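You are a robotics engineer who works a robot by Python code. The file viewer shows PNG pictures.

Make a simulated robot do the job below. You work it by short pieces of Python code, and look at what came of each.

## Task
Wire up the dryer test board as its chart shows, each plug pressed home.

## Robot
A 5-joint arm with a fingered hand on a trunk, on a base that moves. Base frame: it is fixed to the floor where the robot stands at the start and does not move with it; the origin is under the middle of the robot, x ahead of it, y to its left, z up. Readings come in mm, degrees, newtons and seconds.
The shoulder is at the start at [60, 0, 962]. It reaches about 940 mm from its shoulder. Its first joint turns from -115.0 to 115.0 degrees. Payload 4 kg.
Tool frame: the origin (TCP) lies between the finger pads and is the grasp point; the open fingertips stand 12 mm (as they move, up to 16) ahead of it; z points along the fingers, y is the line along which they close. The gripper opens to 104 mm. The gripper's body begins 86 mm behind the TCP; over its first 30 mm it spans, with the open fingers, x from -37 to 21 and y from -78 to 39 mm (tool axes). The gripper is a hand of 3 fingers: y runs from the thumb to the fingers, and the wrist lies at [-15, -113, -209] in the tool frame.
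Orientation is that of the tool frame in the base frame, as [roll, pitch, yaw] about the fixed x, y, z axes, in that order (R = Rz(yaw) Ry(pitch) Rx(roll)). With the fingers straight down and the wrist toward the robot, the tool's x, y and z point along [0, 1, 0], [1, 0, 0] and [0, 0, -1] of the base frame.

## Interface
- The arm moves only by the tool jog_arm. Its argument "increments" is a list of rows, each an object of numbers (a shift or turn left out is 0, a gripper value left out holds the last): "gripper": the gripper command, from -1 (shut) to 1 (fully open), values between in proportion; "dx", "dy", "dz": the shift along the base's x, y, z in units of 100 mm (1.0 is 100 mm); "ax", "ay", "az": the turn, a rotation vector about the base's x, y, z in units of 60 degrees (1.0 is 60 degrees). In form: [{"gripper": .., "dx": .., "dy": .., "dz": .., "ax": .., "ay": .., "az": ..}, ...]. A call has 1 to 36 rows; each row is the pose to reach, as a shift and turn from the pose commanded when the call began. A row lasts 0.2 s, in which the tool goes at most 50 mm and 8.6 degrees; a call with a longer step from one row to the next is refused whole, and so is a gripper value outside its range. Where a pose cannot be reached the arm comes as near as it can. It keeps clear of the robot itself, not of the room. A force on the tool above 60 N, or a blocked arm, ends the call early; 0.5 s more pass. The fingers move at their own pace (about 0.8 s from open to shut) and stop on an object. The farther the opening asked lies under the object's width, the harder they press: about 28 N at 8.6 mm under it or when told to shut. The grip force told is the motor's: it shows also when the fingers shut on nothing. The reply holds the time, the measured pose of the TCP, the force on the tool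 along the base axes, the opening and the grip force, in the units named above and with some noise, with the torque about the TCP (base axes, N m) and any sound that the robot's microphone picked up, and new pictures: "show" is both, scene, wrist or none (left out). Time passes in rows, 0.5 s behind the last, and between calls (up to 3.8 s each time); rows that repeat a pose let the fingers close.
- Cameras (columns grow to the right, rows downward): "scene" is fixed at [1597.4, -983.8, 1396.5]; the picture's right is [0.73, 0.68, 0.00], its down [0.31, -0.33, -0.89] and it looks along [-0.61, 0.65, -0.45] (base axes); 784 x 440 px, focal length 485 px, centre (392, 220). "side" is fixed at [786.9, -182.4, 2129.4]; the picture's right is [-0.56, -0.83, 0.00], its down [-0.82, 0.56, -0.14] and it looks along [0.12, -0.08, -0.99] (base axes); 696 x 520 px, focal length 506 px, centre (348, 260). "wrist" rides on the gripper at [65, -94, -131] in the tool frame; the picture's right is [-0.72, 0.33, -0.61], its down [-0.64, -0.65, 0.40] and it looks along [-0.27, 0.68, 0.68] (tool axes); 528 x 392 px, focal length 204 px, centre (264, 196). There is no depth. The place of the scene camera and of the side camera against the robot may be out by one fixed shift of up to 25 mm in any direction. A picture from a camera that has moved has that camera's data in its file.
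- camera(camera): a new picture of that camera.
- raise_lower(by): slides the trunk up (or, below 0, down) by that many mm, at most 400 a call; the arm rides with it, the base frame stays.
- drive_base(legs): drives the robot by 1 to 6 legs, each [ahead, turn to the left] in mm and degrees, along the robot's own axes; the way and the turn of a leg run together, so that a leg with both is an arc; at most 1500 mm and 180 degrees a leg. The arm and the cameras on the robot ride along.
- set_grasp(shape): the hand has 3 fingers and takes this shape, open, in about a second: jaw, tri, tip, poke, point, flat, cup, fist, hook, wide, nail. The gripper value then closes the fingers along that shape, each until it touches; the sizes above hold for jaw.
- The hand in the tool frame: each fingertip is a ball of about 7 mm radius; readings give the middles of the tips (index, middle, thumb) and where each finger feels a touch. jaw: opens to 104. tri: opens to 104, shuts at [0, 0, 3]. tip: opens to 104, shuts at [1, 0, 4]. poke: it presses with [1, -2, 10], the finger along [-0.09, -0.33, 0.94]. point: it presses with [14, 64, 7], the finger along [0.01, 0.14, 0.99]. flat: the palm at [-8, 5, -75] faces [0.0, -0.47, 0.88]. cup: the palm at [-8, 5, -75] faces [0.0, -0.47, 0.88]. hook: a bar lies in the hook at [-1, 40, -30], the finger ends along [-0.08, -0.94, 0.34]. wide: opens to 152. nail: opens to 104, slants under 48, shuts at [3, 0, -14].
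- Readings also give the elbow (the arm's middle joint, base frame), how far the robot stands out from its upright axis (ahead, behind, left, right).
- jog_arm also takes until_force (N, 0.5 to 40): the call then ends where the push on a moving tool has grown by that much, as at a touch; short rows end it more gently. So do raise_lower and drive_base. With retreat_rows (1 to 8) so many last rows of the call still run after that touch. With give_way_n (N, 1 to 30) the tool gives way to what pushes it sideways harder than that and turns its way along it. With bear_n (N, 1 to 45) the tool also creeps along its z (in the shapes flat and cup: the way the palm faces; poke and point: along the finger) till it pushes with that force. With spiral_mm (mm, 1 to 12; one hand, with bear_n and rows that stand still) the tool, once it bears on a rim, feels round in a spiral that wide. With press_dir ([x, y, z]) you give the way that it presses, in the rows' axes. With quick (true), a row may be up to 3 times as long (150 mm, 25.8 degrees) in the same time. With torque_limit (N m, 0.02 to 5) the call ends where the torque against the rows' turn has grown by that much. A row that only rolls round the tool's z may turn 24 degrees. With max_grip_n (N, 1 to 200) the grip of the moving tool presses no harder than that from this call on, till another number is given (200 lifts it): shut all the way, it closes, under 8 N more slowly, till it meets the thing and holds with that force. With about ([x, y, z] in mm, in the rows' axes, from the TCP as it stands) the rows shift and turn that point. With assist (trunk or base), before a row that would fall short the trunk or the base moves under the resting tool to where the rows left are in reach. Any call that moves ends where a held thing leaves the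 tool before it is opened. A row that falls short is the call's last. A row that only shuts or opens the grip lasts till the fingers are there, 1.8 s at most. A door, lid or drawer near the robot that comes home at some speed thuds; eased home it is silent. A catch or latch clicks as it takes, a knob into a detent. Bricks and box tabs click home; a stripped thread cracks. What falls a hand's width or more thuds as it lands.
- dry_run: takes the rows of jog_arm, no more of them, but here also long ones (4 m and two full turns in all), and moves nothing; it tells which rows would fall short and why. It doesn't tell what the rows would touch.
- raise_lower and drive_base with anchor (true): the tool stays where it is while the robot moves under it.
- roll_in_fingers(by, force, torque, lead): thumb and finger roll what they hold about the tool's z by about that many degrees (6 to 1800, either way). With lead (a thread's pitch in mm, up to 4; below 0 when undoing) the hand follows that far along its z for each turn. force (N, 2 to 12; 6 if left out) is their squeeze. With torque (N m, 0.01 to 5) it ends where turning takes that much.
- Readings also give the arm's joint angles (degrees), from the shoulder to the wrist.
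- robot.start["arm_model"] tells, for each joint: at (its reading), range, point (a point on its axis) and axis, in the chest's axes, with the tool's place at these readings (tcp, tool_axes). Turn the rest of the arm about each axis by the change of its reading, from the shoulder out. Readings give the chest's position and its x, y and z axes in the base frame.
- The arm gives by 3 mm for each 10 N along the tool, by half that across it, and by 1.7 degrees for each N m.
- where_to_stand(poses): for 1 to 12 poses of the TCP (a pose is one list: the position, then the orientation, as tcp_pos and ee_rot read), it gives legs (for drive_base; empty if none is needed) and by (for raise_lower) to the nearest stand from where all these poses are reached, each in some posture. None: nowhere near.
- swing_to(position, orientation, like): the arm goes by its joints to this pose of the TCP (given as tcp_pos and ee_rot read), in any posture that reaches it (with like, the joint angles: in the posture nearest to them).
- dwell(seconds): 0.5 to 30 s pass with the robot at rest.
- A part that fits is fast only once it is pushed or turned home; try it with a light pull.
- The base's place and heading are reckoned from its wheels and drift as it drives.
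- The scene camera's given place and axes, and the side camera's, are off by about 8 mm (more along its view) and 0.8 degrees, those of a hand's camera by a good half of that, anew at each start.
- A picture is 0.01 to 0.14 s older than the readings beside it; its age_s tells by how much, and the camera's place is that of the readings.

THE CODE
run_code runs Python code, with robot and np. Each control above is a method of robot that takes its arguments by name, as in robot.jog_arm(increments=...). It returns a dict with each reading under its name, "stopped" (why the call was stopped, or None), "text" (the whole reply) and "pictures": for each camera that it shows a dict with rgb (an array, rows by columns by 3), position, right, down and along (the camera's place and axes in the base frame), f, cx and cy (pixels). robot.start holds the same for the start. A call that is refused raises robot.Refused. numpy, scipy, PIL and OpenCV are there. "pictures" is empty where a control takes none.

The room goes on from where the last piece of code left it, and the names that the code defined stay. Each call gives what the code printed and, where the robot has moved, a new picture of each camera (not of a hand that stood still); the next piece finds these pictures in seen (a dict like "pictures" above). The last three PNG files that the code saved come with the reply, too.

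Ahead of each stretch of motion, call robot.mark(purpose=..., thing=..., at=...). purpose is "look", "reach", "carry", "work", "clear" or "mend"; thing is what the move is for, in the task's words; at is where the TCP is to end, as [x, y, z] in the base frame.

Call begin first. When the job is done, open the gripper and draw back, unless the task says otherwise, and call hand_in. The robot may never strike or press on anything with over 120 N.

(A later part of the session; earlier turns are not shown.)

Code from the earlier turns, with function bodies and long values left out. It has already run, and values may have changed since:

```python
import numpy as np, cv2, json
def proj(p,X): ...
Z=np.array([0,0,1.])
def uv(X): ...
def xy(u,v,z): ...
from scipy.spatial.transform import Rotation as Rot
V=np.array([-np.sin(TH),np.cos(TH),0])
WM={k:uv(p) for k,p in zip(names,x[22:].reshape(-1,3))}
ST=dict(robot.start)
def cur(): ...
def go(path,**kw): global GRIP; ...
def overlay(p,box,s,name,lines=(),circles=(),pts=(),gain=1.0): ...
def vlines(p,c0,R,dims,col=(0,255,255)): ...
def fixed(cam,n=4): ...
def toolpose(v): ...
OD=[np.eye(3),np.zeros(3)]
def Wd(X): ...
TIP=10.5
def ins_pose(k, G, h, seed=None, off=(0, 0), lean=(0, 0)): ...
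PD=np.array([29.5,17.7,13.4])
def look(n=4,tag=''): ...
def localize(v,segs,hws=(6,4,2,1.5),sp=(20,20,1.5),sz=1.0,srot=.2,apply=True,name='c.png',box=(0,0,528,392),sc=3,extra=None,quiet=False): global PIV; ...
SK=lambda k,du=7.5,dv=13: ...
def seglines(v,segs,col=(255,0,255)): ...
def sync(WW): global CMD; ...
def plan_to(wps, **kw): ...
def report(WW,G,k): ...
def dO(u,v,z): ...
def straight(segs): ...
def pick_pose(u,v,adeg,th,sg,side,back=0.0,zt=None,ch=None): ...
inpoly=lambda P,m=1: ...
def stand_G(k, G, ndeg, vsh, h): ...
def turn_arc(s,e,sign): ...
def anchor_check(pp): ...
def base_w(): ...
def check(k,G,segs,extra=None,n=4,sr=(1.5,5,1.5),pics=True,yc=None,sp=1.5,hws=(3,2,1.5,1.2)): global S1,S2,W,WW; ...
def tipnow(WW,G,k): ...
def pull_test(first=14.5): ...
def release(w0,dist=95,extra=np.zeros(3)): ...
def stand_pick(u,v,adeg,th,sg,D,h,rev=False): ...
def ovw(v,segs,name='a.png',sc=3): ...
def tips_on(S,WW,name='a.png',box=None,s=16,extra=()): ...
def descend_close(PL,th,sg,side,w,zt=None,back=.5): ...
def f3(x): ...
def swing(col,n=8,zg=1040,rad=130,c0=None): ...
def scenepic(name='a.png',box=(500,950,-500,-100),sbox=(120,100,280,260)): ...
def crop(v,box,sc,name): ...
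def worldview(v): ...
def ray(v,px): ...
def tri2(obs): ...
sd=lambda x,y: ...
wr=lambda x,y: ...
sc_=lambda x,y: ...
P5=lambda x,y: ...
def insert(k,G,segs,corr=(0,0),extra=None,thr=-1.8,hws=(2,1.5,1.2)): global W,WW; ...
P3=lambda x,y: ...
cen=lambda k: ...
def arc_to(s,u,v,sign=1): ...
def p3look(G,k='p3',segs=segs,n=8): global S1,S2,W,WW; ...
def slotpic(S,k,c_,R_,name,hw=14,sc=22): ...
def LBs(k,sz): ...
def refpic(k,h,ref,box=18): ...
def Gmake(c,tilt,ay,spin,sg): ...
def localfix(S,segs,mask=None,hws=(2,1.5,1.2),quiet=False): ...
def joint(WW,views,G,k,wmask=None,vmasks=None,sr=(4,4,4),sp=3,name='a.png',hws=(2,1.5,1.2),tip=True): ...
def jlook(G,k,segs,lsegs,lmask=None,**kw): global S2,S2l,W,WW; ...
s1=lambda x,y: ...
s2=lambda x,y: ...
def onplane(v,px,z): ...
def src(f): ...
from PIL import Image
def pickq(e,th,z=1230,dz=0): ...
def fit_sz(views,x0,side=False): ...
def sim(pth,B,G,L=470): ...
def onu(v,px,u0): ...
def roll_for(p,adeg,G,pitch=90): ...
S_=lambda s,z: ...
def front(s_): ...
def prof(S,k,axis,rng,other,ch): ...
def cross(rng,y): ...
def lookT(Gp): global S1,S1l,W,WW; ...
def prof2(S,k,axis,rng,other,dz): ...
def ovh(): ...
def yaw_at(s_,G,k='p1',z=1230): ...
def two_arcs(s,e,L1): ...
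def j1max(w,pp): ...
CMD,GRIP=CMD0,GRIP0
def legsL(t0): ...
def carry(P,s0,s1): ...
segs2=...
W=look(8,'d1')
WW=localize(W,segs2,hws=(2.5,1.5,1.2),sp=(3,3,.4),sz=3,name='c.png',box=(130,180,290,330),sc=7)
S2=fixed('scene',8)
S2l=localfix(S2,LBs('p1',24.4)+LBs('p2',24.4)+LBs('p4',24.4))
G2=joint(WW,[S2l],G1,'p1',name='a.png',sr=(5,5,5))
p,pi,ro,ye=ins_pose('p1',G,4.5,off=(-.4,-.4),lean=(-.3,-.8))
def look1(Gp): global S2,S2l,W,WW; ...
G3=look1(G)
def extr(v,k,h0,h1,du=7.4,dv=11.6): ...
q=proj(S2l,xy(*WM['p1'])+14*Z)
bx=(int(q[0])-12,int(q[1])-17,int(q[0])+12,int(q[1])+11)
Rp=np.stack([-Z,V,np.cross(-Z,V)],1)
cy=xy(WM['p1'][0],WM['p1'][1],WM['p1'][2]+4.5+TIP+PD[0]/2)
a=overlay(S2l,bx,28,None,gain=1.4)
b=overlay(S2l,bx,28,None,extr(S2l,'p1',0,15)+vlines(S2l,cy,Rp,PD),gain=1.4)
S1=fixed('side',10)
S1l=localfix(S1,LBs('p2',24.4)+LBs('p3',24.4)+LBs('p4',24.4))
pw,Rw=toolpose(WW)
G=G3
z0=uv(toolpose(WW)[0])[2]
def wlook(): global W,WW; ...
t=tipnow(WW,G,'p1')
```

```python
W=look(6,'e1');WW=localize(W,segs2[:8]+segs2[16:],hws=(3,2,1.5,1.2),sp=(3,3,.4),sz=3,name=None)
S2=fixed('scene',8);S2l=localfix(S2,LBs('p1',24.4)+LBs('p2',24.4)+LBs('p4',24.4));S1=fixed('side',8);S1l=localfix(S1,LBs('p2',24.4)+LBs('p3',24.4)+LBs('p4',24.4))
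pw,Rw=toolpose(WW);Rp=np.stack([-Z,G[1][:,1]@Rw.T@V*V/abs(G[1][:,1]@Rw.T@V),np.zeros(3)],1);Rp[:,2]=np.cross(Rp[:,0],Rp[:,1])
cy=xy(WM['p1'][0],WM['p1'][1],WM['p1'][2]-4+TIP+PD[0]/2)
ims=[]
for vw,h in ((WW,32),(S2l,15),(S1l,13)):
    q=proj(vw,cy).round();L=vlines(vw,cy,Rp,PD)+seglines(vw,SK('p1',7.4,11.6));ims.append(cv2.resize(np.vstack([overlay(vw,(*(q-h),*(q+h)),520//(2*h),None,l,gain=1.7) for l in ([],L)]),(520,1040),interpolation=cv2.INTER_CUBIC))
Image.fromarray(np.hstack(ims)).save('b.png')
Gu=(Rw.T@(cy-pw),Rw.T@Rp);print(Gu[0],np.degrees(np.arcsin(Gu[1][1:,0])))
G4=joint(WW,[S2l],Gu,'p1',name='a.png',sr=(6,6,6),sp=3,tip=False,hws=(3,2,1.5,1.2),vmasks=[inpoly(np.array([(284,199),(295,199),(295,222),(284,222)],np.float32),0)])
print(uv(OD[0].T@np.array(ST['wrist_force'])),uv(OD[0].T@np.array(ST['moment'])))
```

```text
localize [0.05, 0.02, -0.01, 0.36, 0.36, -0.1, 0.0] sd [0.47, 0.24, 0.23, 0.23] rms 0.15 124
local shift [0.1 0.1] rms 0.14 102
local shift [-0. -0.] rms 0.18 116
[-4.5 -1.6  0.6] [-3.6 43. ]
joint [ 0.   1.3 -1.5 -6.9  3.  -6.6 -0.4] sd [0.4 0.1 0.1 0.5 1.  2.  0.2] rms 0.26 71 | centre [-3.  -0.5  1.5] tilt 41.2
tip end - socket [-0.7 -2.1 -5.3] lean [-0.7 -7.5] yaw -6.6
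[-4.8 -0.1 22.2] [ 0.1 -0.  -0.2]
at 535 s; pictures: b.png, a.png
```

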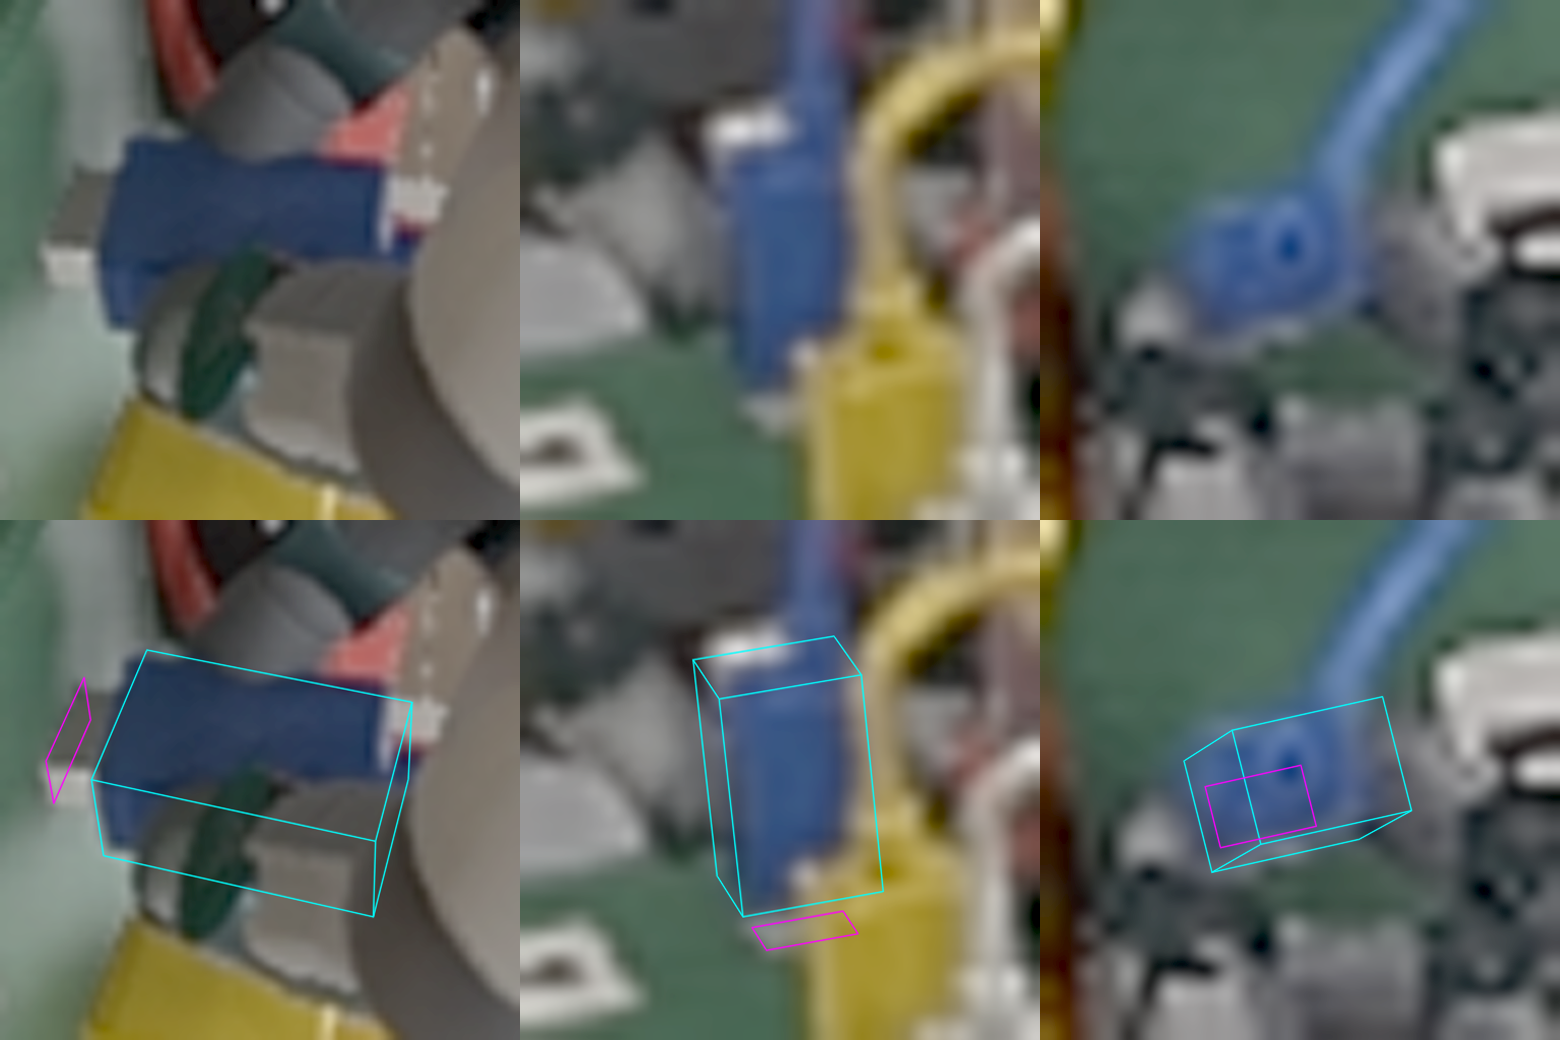

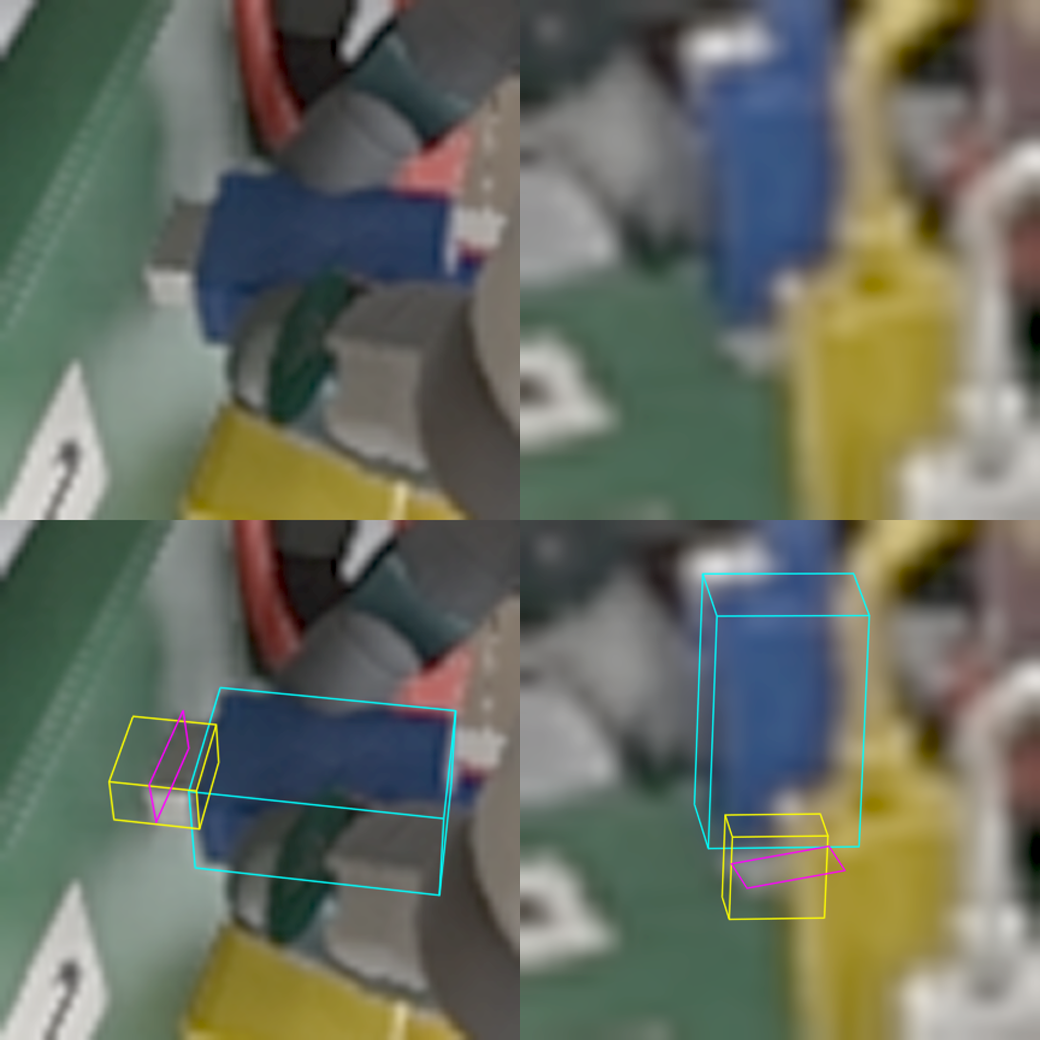

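```python
robot.mark(purpose='mend',thing='blue lead (free plug)',at=[float(k) for k in CMD[0]+dO(-.3,-2.8,9.5)])
d=dO(-.3,-2.8,9.5);r=go(straight([(dO(0,-.8,6),2),(d,2),(d,2),(d,2)]))
def look3(depth=4):
    global W,WW,S1,S2,S1l,S2l
    W=look(6,'e1');WW=localize(W,segs2[:8]+segs2[16:],hws=(3,2,1.5,1.2),sp=(3,3,.4),sz=3,name=None)
    S2=fixed('scene',8);S2l=localfix(S2,LBs('p1',24.4)+LBs('p2',24.4)+LBs('p4',24.4),quiet=True);S1=fixed('side',8);S1l=localfix(S1,LBs('p2',24.4)+LBs('p3',24.4)+LBs('p4',24.4),quiet=True)
    pw,Rw=toolpose(WW);cy=xy(WM['p1'][0],WM['p1'][1],WM['p1'][2]-depth+TIP+PD[0]/2);ims=[];print('tcp',uv(pw))
    for vw,h in ((WW,32),(S2l,15),(S1l,13)):
        q=proj(vw,cy).round();L=vlines(vw,cy,Rp,PD)+seglines(vw,SK('p1',7.4,11.6));ims.append(cv2.resize(np.vstack([overlay(vw,(*(q-h),*(q+h)),520//(2*h),None,l,gain=1.7) for l in ([],L)]),(520,1040),interpolation=cv2.INTER_CUBIC))
    Image.fromarray(np.hstack(ims)).save('b.png');Gu=(Rw.T@(cy-pw),Rw.T@Rp)
    Gn=joint(WW,[S2l],Gu,'p1',name='a.png',sr=(6,6,6),sp=3,tip=False,hws=(3,2,1.5,1.2),vmasks=[inpoly(np.array([(284,199),(295,199),(295,222),(284,222)],np.float32),0)])
    print('F',uv(OD[0].T@np.array(ST.get('mean force',ST['wrist_force']))),'M',np.round(uv(OD[0].T@np.array(ST['moment']))*100));return Gn
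G5=look3(4)
```

```text
stopped: None | t 537.2 | tcp(uv) [ 857.  -166.1  949.5] rot [175.5, 46.6, 157.1] F [0.6, 5.7, 8.0] M [0.11, -0.04, 0.01] w 11.9 f 27.9
   q [-99.0, 77.9, 0.0, 46.1, 0.0, -2.9, -57.9] base [ 249.3 -737.8  -50.1] chest z 1228.6 tips [[0.0, 13.7, 3.9], [-8.5, -3.0, -59.6], [-1.8, -10.8, 2.2]] {'mean force': [0.75, 6.37, 8.12], 'touch': [[0.0, 10.7, 3.0], None, [-1.9, -6.9, 2.1]], "joints allow a turn about the tool's z of": [0.0, 0.0]}
   cmd-meas [ 0.1  0.8 -5.2] [-0.3  0.3 -0.1]
localize [-1.25, 0.51, -0.01, 1.09, 0.26, -0.03, 0.0] sd [0.45, 0.24, 0.23, 0.23] rms 0.14 123
tcp [ 880.2 -140.8  949.8]
joint [-1.1  0.2 -1.7 -4.5  2.9 -7.  -0.6] sd [0.3 0.1 0.1 0.5 1.  1.7 0.1] rms 0.25 78 | centre [-1.6 -0.4  2. ] tilt 41.3
tip end - socket [-1.7 -2.5 -5.6] lean [-1.4 -5.2] yaw -7.0
F [-1.6  6.2  8.1] M [12.  0.  1.]
at 537 s; pictures: scene, wrist, side, b.png, a.png
```

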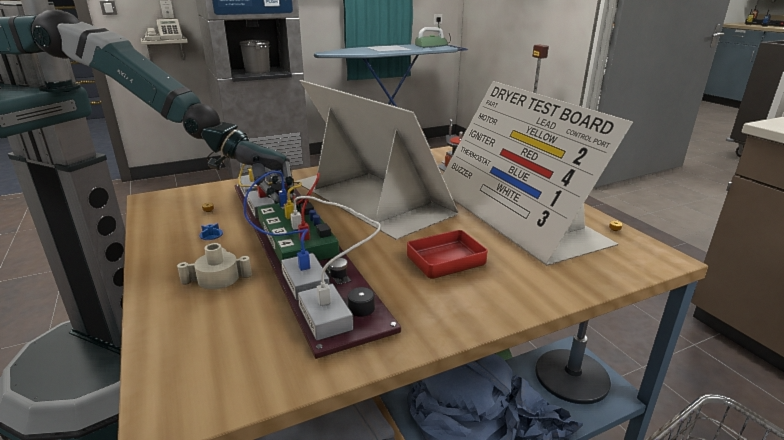

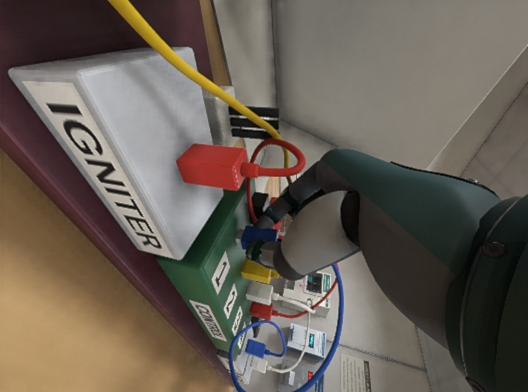

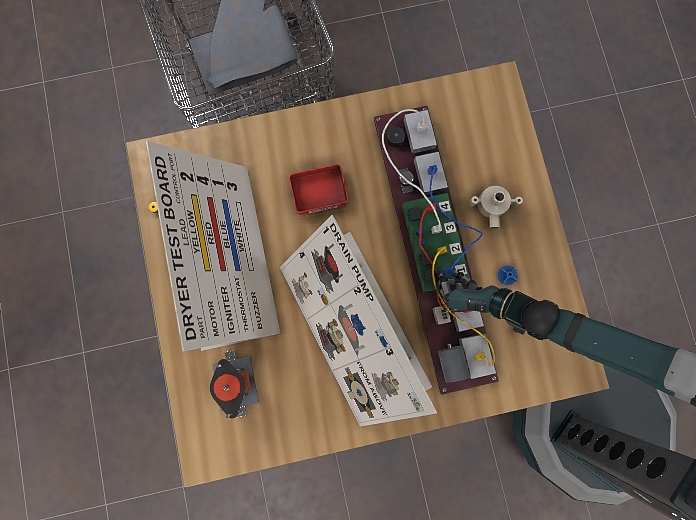

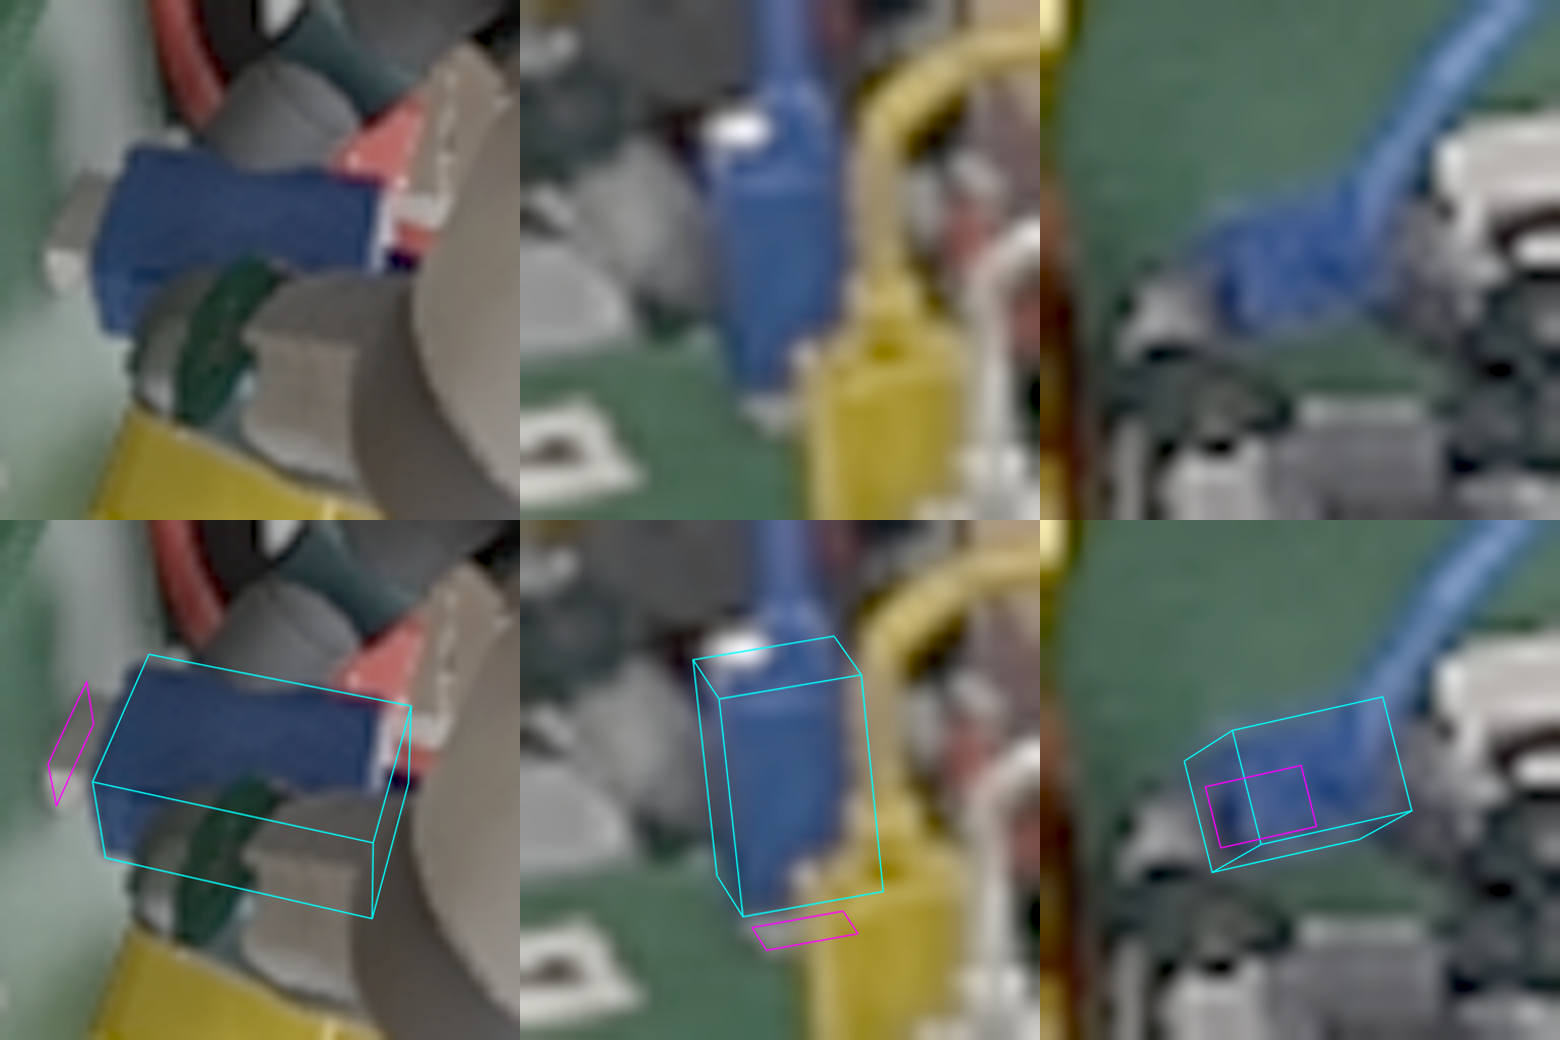

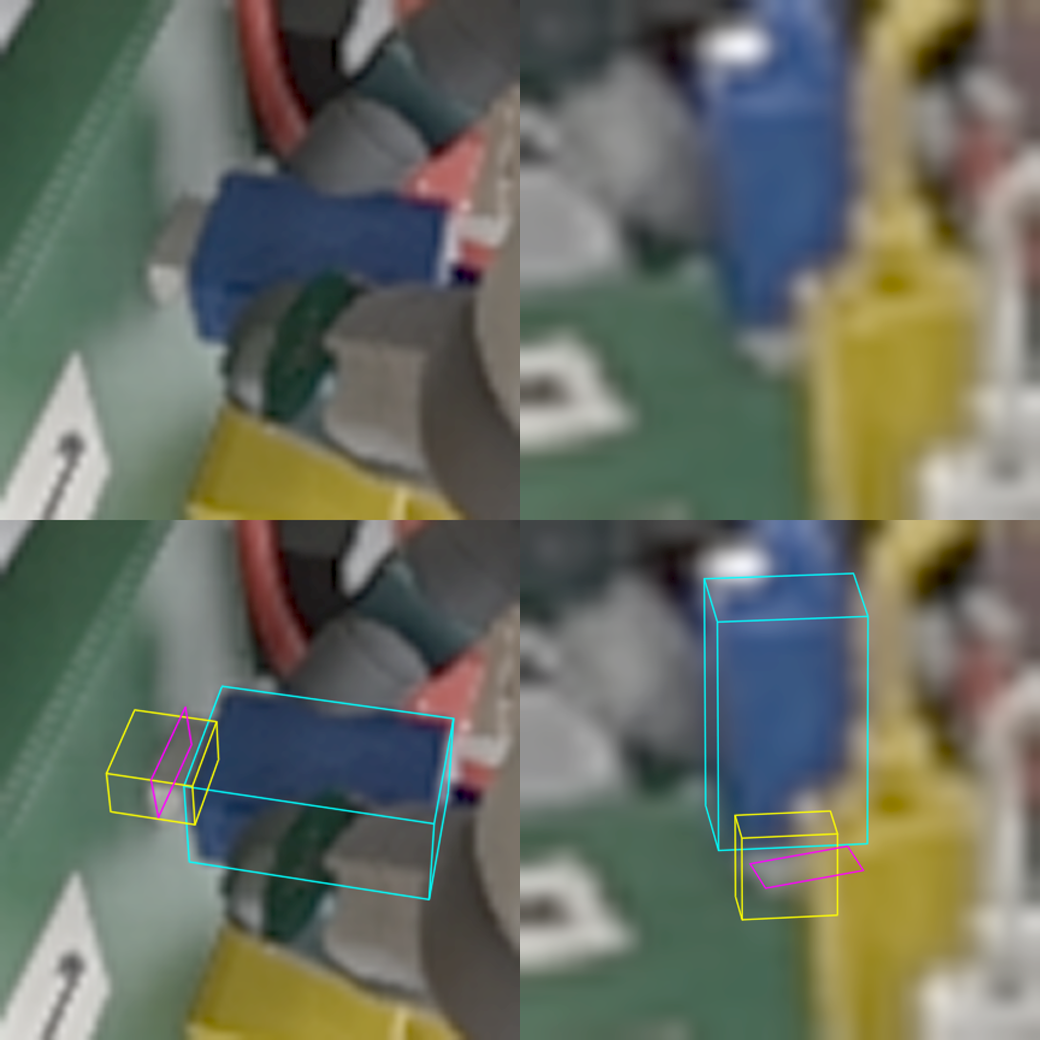

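```python
p0,pi0,ro0=cur();pth=plan_to([(p0,pi0-3.0,ro0)],v=5,w=1.5);pth+=[pth[-1]]*2
print(np.degrees(uv(OD[0].T@Rot.from_matrix(pth[-1][1]@CMD[1].T).as_rotvec())))
r=go(pth);G6=look3(5)
```

```text
[ 2.3 -2.  -0. ]
stopped: None | t 538.5 | tcp(uv) [ 856.7 -166.4  949.1] rot [171.9, 48.3, 154.4] F [-1.1, 2.9, 8.1] M [0.07, -0.01, -0.02] w 11.9 f 27.2
   q [-99.1, 77.4, 0.0, 49.0, 0.0, -8.4, -57.7] base [ 249.3 -738.1  -50.1] chest z 1228.6 tips [[0.0, 13.7, 3.9], [-8.5, -3.0, -59.6], [-3.4, -11.6, 2.3]] {'mean force': [-0.94, 3.4, 8.38], 'touch': [[0.0, 11.6, 4.2], None, [-2.0, -6.8, 1.8]], "joints allow a turn about the tool's z of": [0.0, 0.0]}
   cmd-meas [ 0.4  1.1 -4.8] [-0.4  0.2 -0. ]
localize [1.2, -0.7, 0.09, 2.08, 0.31, -0.11, -0.02] sd [0.52, 0.27, 0.23, 0.22] rms 0.14 123
tcp [ 880.3 -141.   949.4]
joint [-0.8 -0.1 -1.1 -3.5  1.8 -8.2 -0.6] sd [0.3 0.1 0.1 0.5 0.9 2.  0.1] rms 0.21 79 | centre [-1.7 -0.4  2.3] tilt 39.9
tip end - socket [-1.1 -2.1 -6. ] lean [-0.7 -3.9] yaw -8.2
F [-2.1  2.8  8.4] M [ 7.  2. -2.]
at 539 s; pictures: scene, wrist, side, b.png, a.png
```

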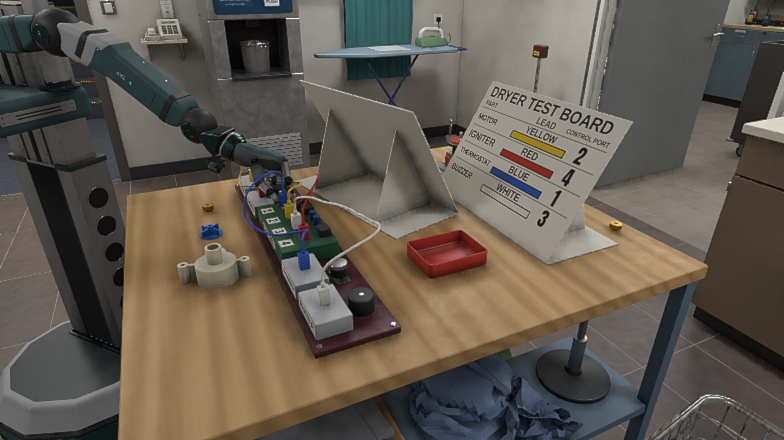

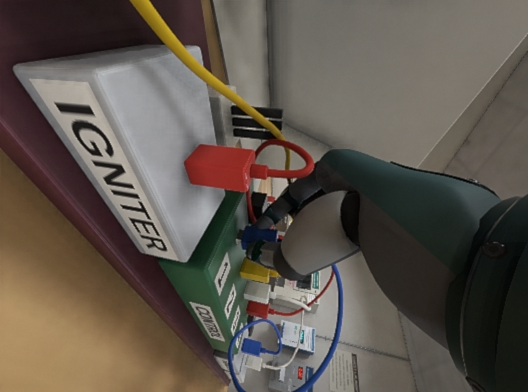

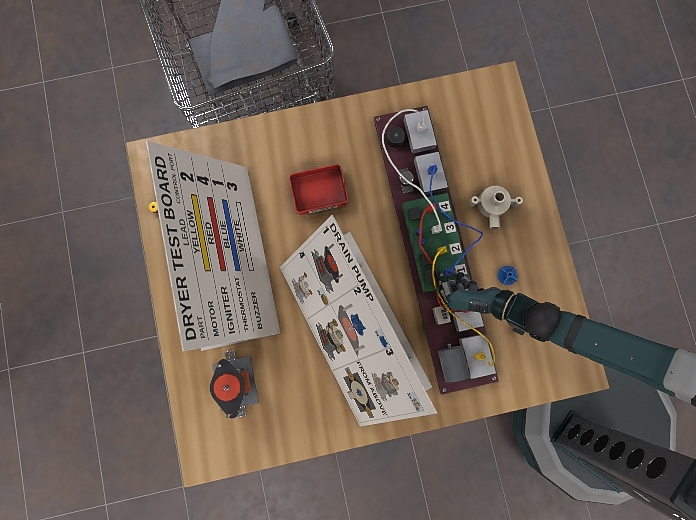

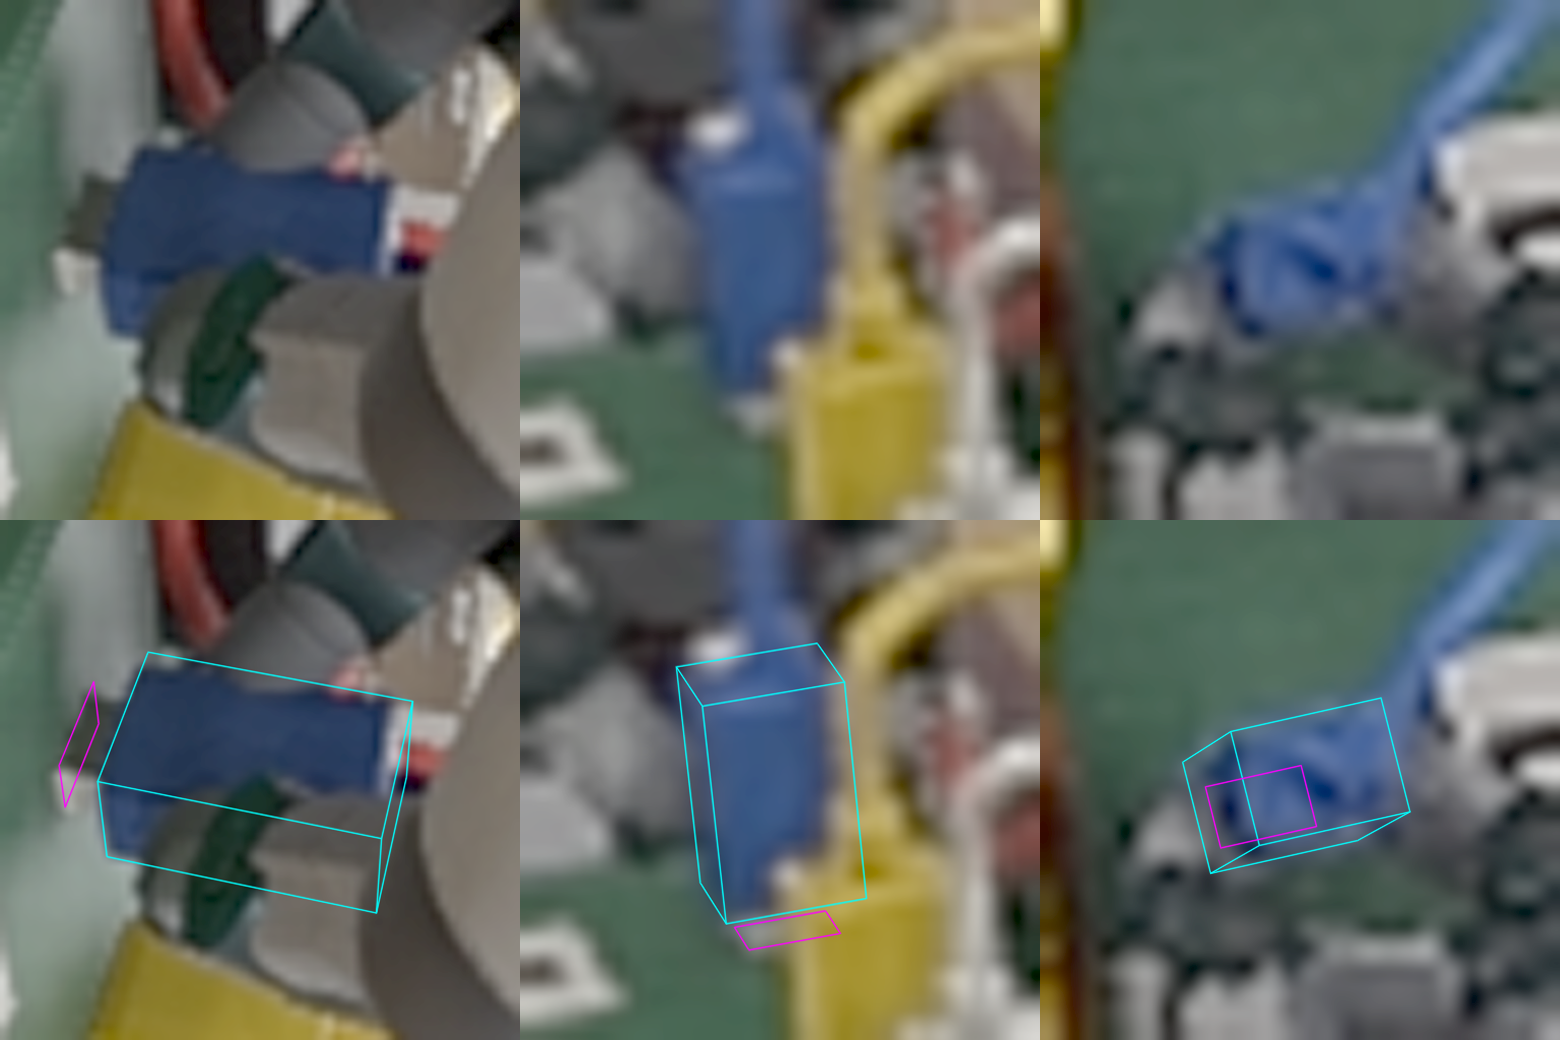

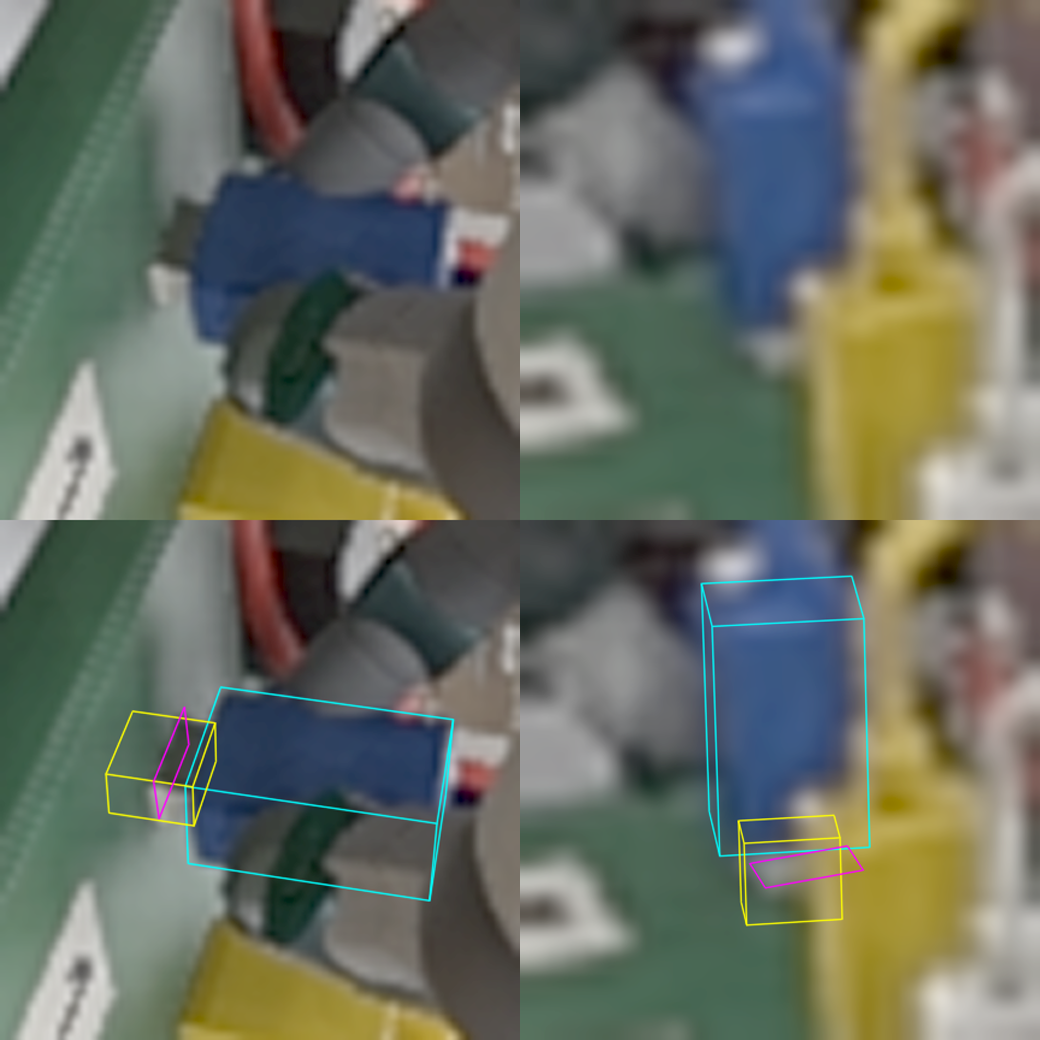

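```python
robot.mark(purpose='work',thing='blue lead (free plug)',at=[float(k) for k in CMD[0]+dO(-.5,-1.2,-5)])
r=go(straight([(dO(-.6,-1.2,-13),1.3)]),until_force=21);print('heard',r.get('heard'));G7=look3(10.5 if r.get('heard') else 5)
```

```text
stopped: None | t 540.9 | tcp(uv) [ 856.8 -165.3  941.8] rot [171.1, 48.7, 153.7] F [0.2, 3.7, 17.5] M [0.14, -0.12, -0.05] w 11.9 f 27.6
   q [-99.0, 78.5, 0.0, 48.5, 0.0, -9.5, -57.7] base [ 250.1 -739.8  -50.1] chest z 1229.9 tips [[0.0, 13.7, 3.9], [-8.5, -3.0, -59.6], [-4.1, -11.2, 1.3]] {'touch': [[-0.3, 11.4, 4.2], None, [-2.6, -6.8, 2.4]], "joints allow a turn about the tool's z of": [0.0, 0.0], 'heard': 'snap'}
   cmd-meas [ -0.3  -1.2 -10.5] [-0.9  0.6  0. ]
heard snap
localize [-1.21, 1.45, -0.06, 0.52, 0.4, 0.0, 0.01] sd [0.59, 0.31, 0.25, 0.21] rms 0.17 122
tcp [ 880.1 -141.5  943.6]
joint [-0.7 -0.2 -0.3 -2.4  0.2 -7.7 -0.6] sd [0.4 0.1 0.1 0.6 1.1 2.1 0.2] rms 0.22 68 | centre [-2.7  0.1  1.8] tilt 41.0
tip end - socket [ -0.4  -1.5 -10.8] lean [ 0.6 -2.4] yaw -7.7
F [-1.2  3.5 17.5] M [17. -6. -5.]
at 541 s; pictures: scene, wrist, side, b.png, a.png
```

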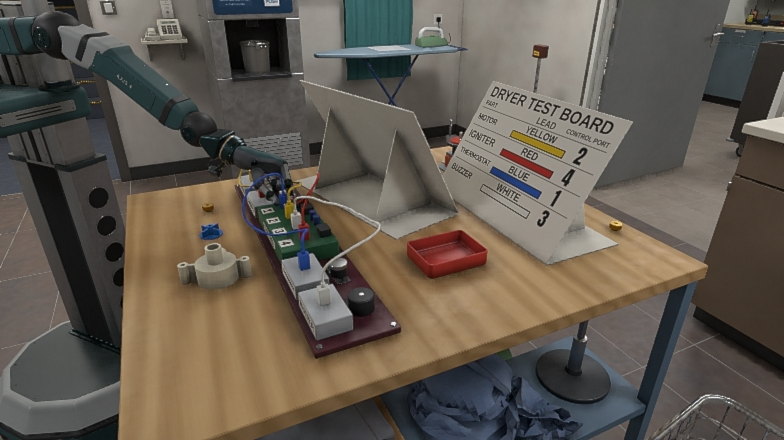

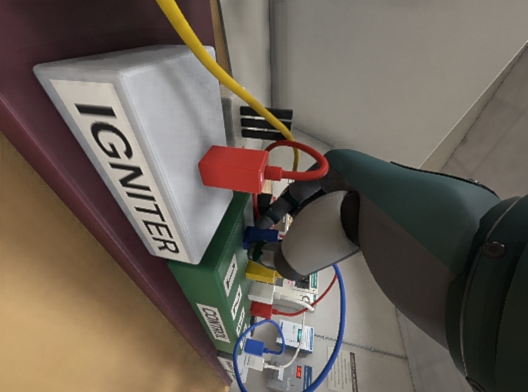

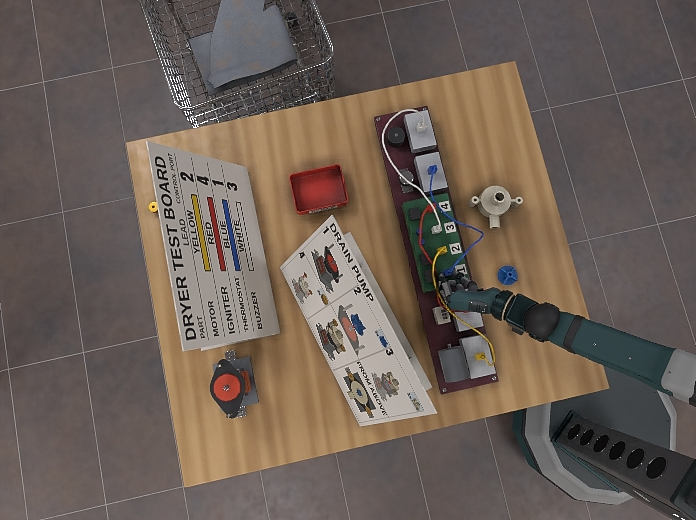

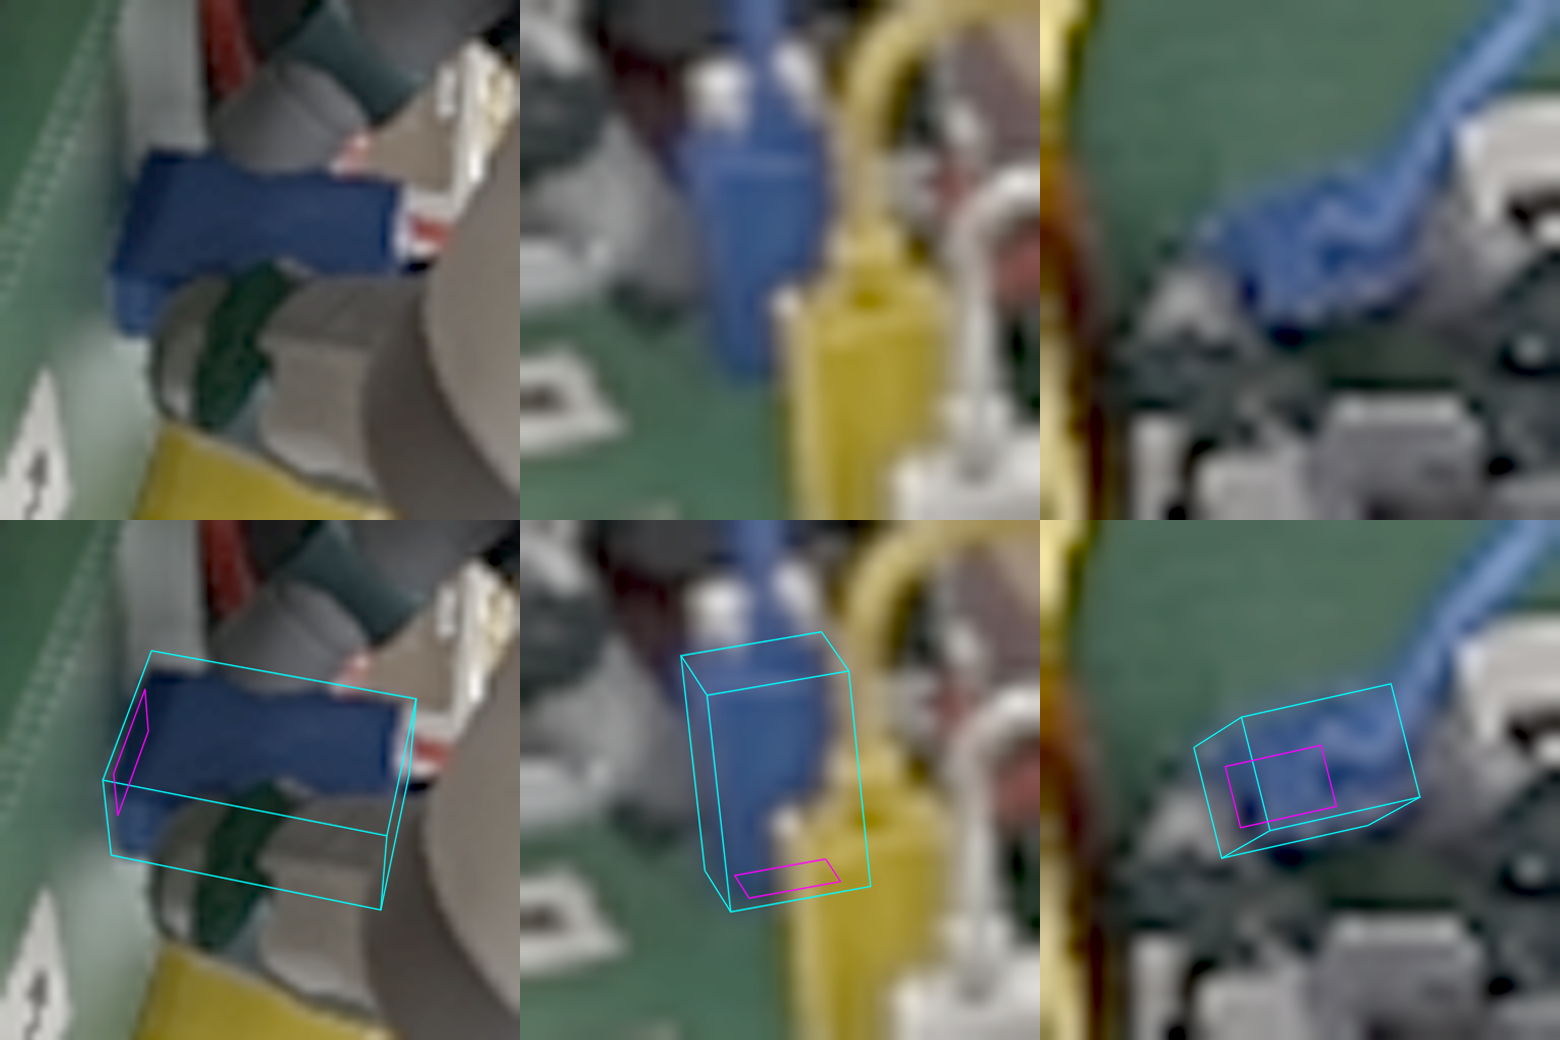

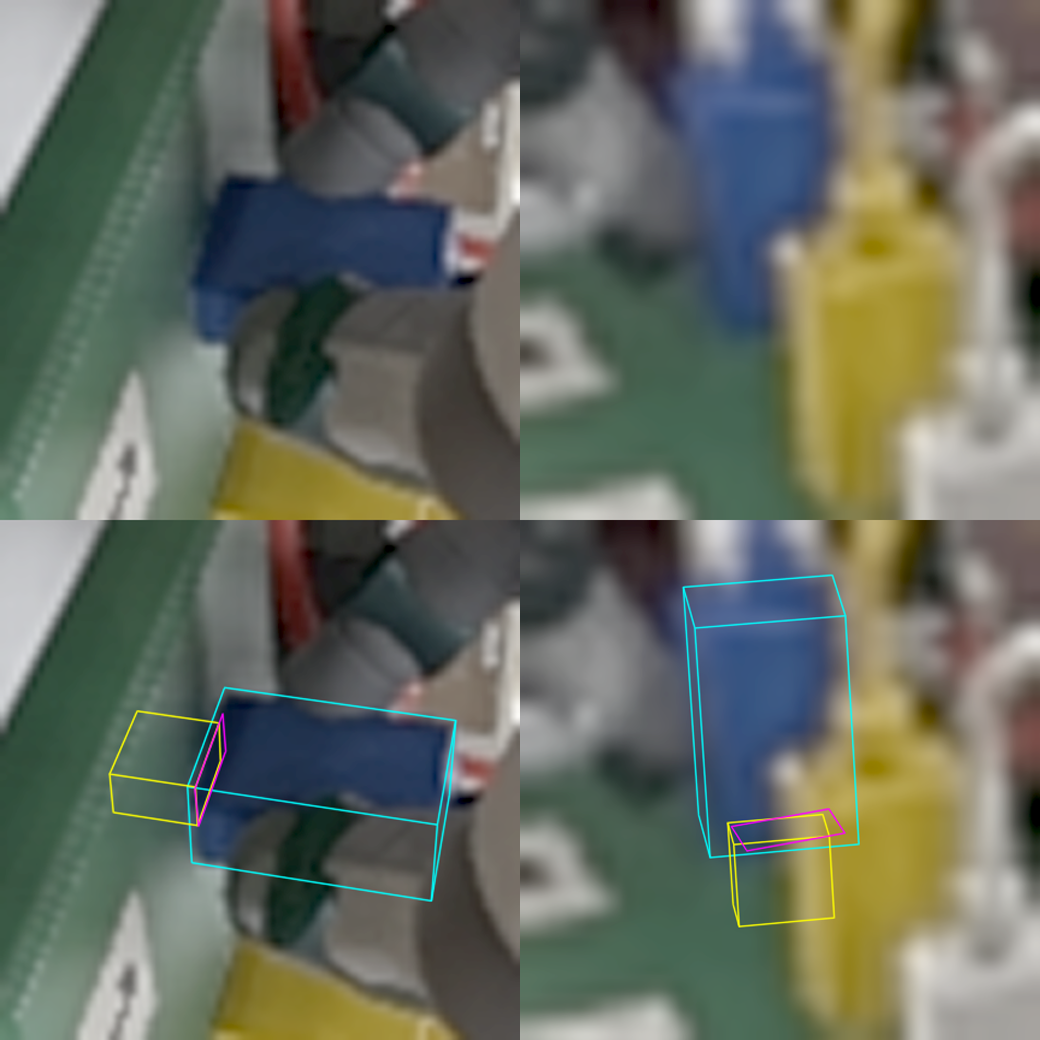

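```python
robot.mark(purpose='work',thing='blue lead (free plug)',at=[float(k) for k in CMD[0]+dO(.3,2.2,15.5)])
d=dO(.3,2.2,15.0);r=go(straight([(d,3),(d,3),(d,3)]))
if r['mean force'][2]>-2.0:
    d=dO(0,0,min(3.5,(r['mean force'][2]+3.5)*.6));r=go(straight([(d,2),(d,3),(d,3)]))
print('pull',r['mean force']);G8=look3(10.5)
```

```text
stopped: None | t 542.6 | tcp(uv) [ 856.7 -164.4  944.2] rot [172.5, 48.0, 154.8] F [0.7, -0.7, -2.7] M [0.07, -0.01, 0.01] w 11.8 f 28.0
   q [-99.1, 77.7, 0.0, 48.8, 0.0, -8.0, -57.8] base [ 250.7 -738.   -50.1] chest z 1229.3 tips [[1.1, 13.5, 3.7], [-8.5, -3.0, -59.6], [-1.3, -12.2, 1.7]] {'mean force': [1.08, -0.35, -1.26], 'touch': [[-0.1, 9.5, 4.2], None, [-0.9, -7.8, 2.4]], "joints allow a turn about the tool's z of": [0.0, 0.0]}
   cmd-meas [0.  0.2 2.1] [-0.  -0.2  0.1]
stopped: None | t 543.4 | tcp(uv) [ 856.9 -164.1  944.4] rot [172.5, 48.0, 154.8] F [0.3, -0.4, -3.7] M [0.04, 0.01, -0.01] w 11.7 f 27.8
   q [-99.1, 77.6, 0.0, 48.8, 0.0, -7.9, -57.8] base [ 250.9 -737.8  -50.1] chest z 1229.4 tips [[1.1, 13.5, 3.7], [-8.5, -3.0, -59.6], [-1.3, -12.2, 1.7]] {'mean force': [0.07, -0.75, -4.42], 'touch': [[0.1, 10.0, 4.1], None, [-1.3, -7.6, 1.6]], "joints allow a turn about the tool's z of": [0.0, 0.0]}
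   cmd-meas [-0.1 -0.2  3.2] [-0.  -0.2  0.1]
pull [0.07, -0.75, -4.42]
localize [0.72, -1.91, -0.01, 0.73, 0.31, 0.02, 0.0] sd [0.53, 0.27, 0.24, 0.21] rms 0.15 123
tcp [ 880.6 -140.7  946.1]
joint [-0.8 -0.4 -0.1 -2.8  2.9 -3.1 -0.7] sd [0.4 0.1 0.1 0.6 1.1 1.8 0.1] rms 0.24 79 | centre [-0.8 -1.1  2.9] tilt 39.3
tip end - socket [ -1.4  -2.3 -10.6] lean [-1.8 -3.6] yaw -3.1
F [ 0.3 -0.7 -4.4] M [ 3.  2. -1.]
at 543 s; pictures: scene, wrist, side, b.png, a.png
```

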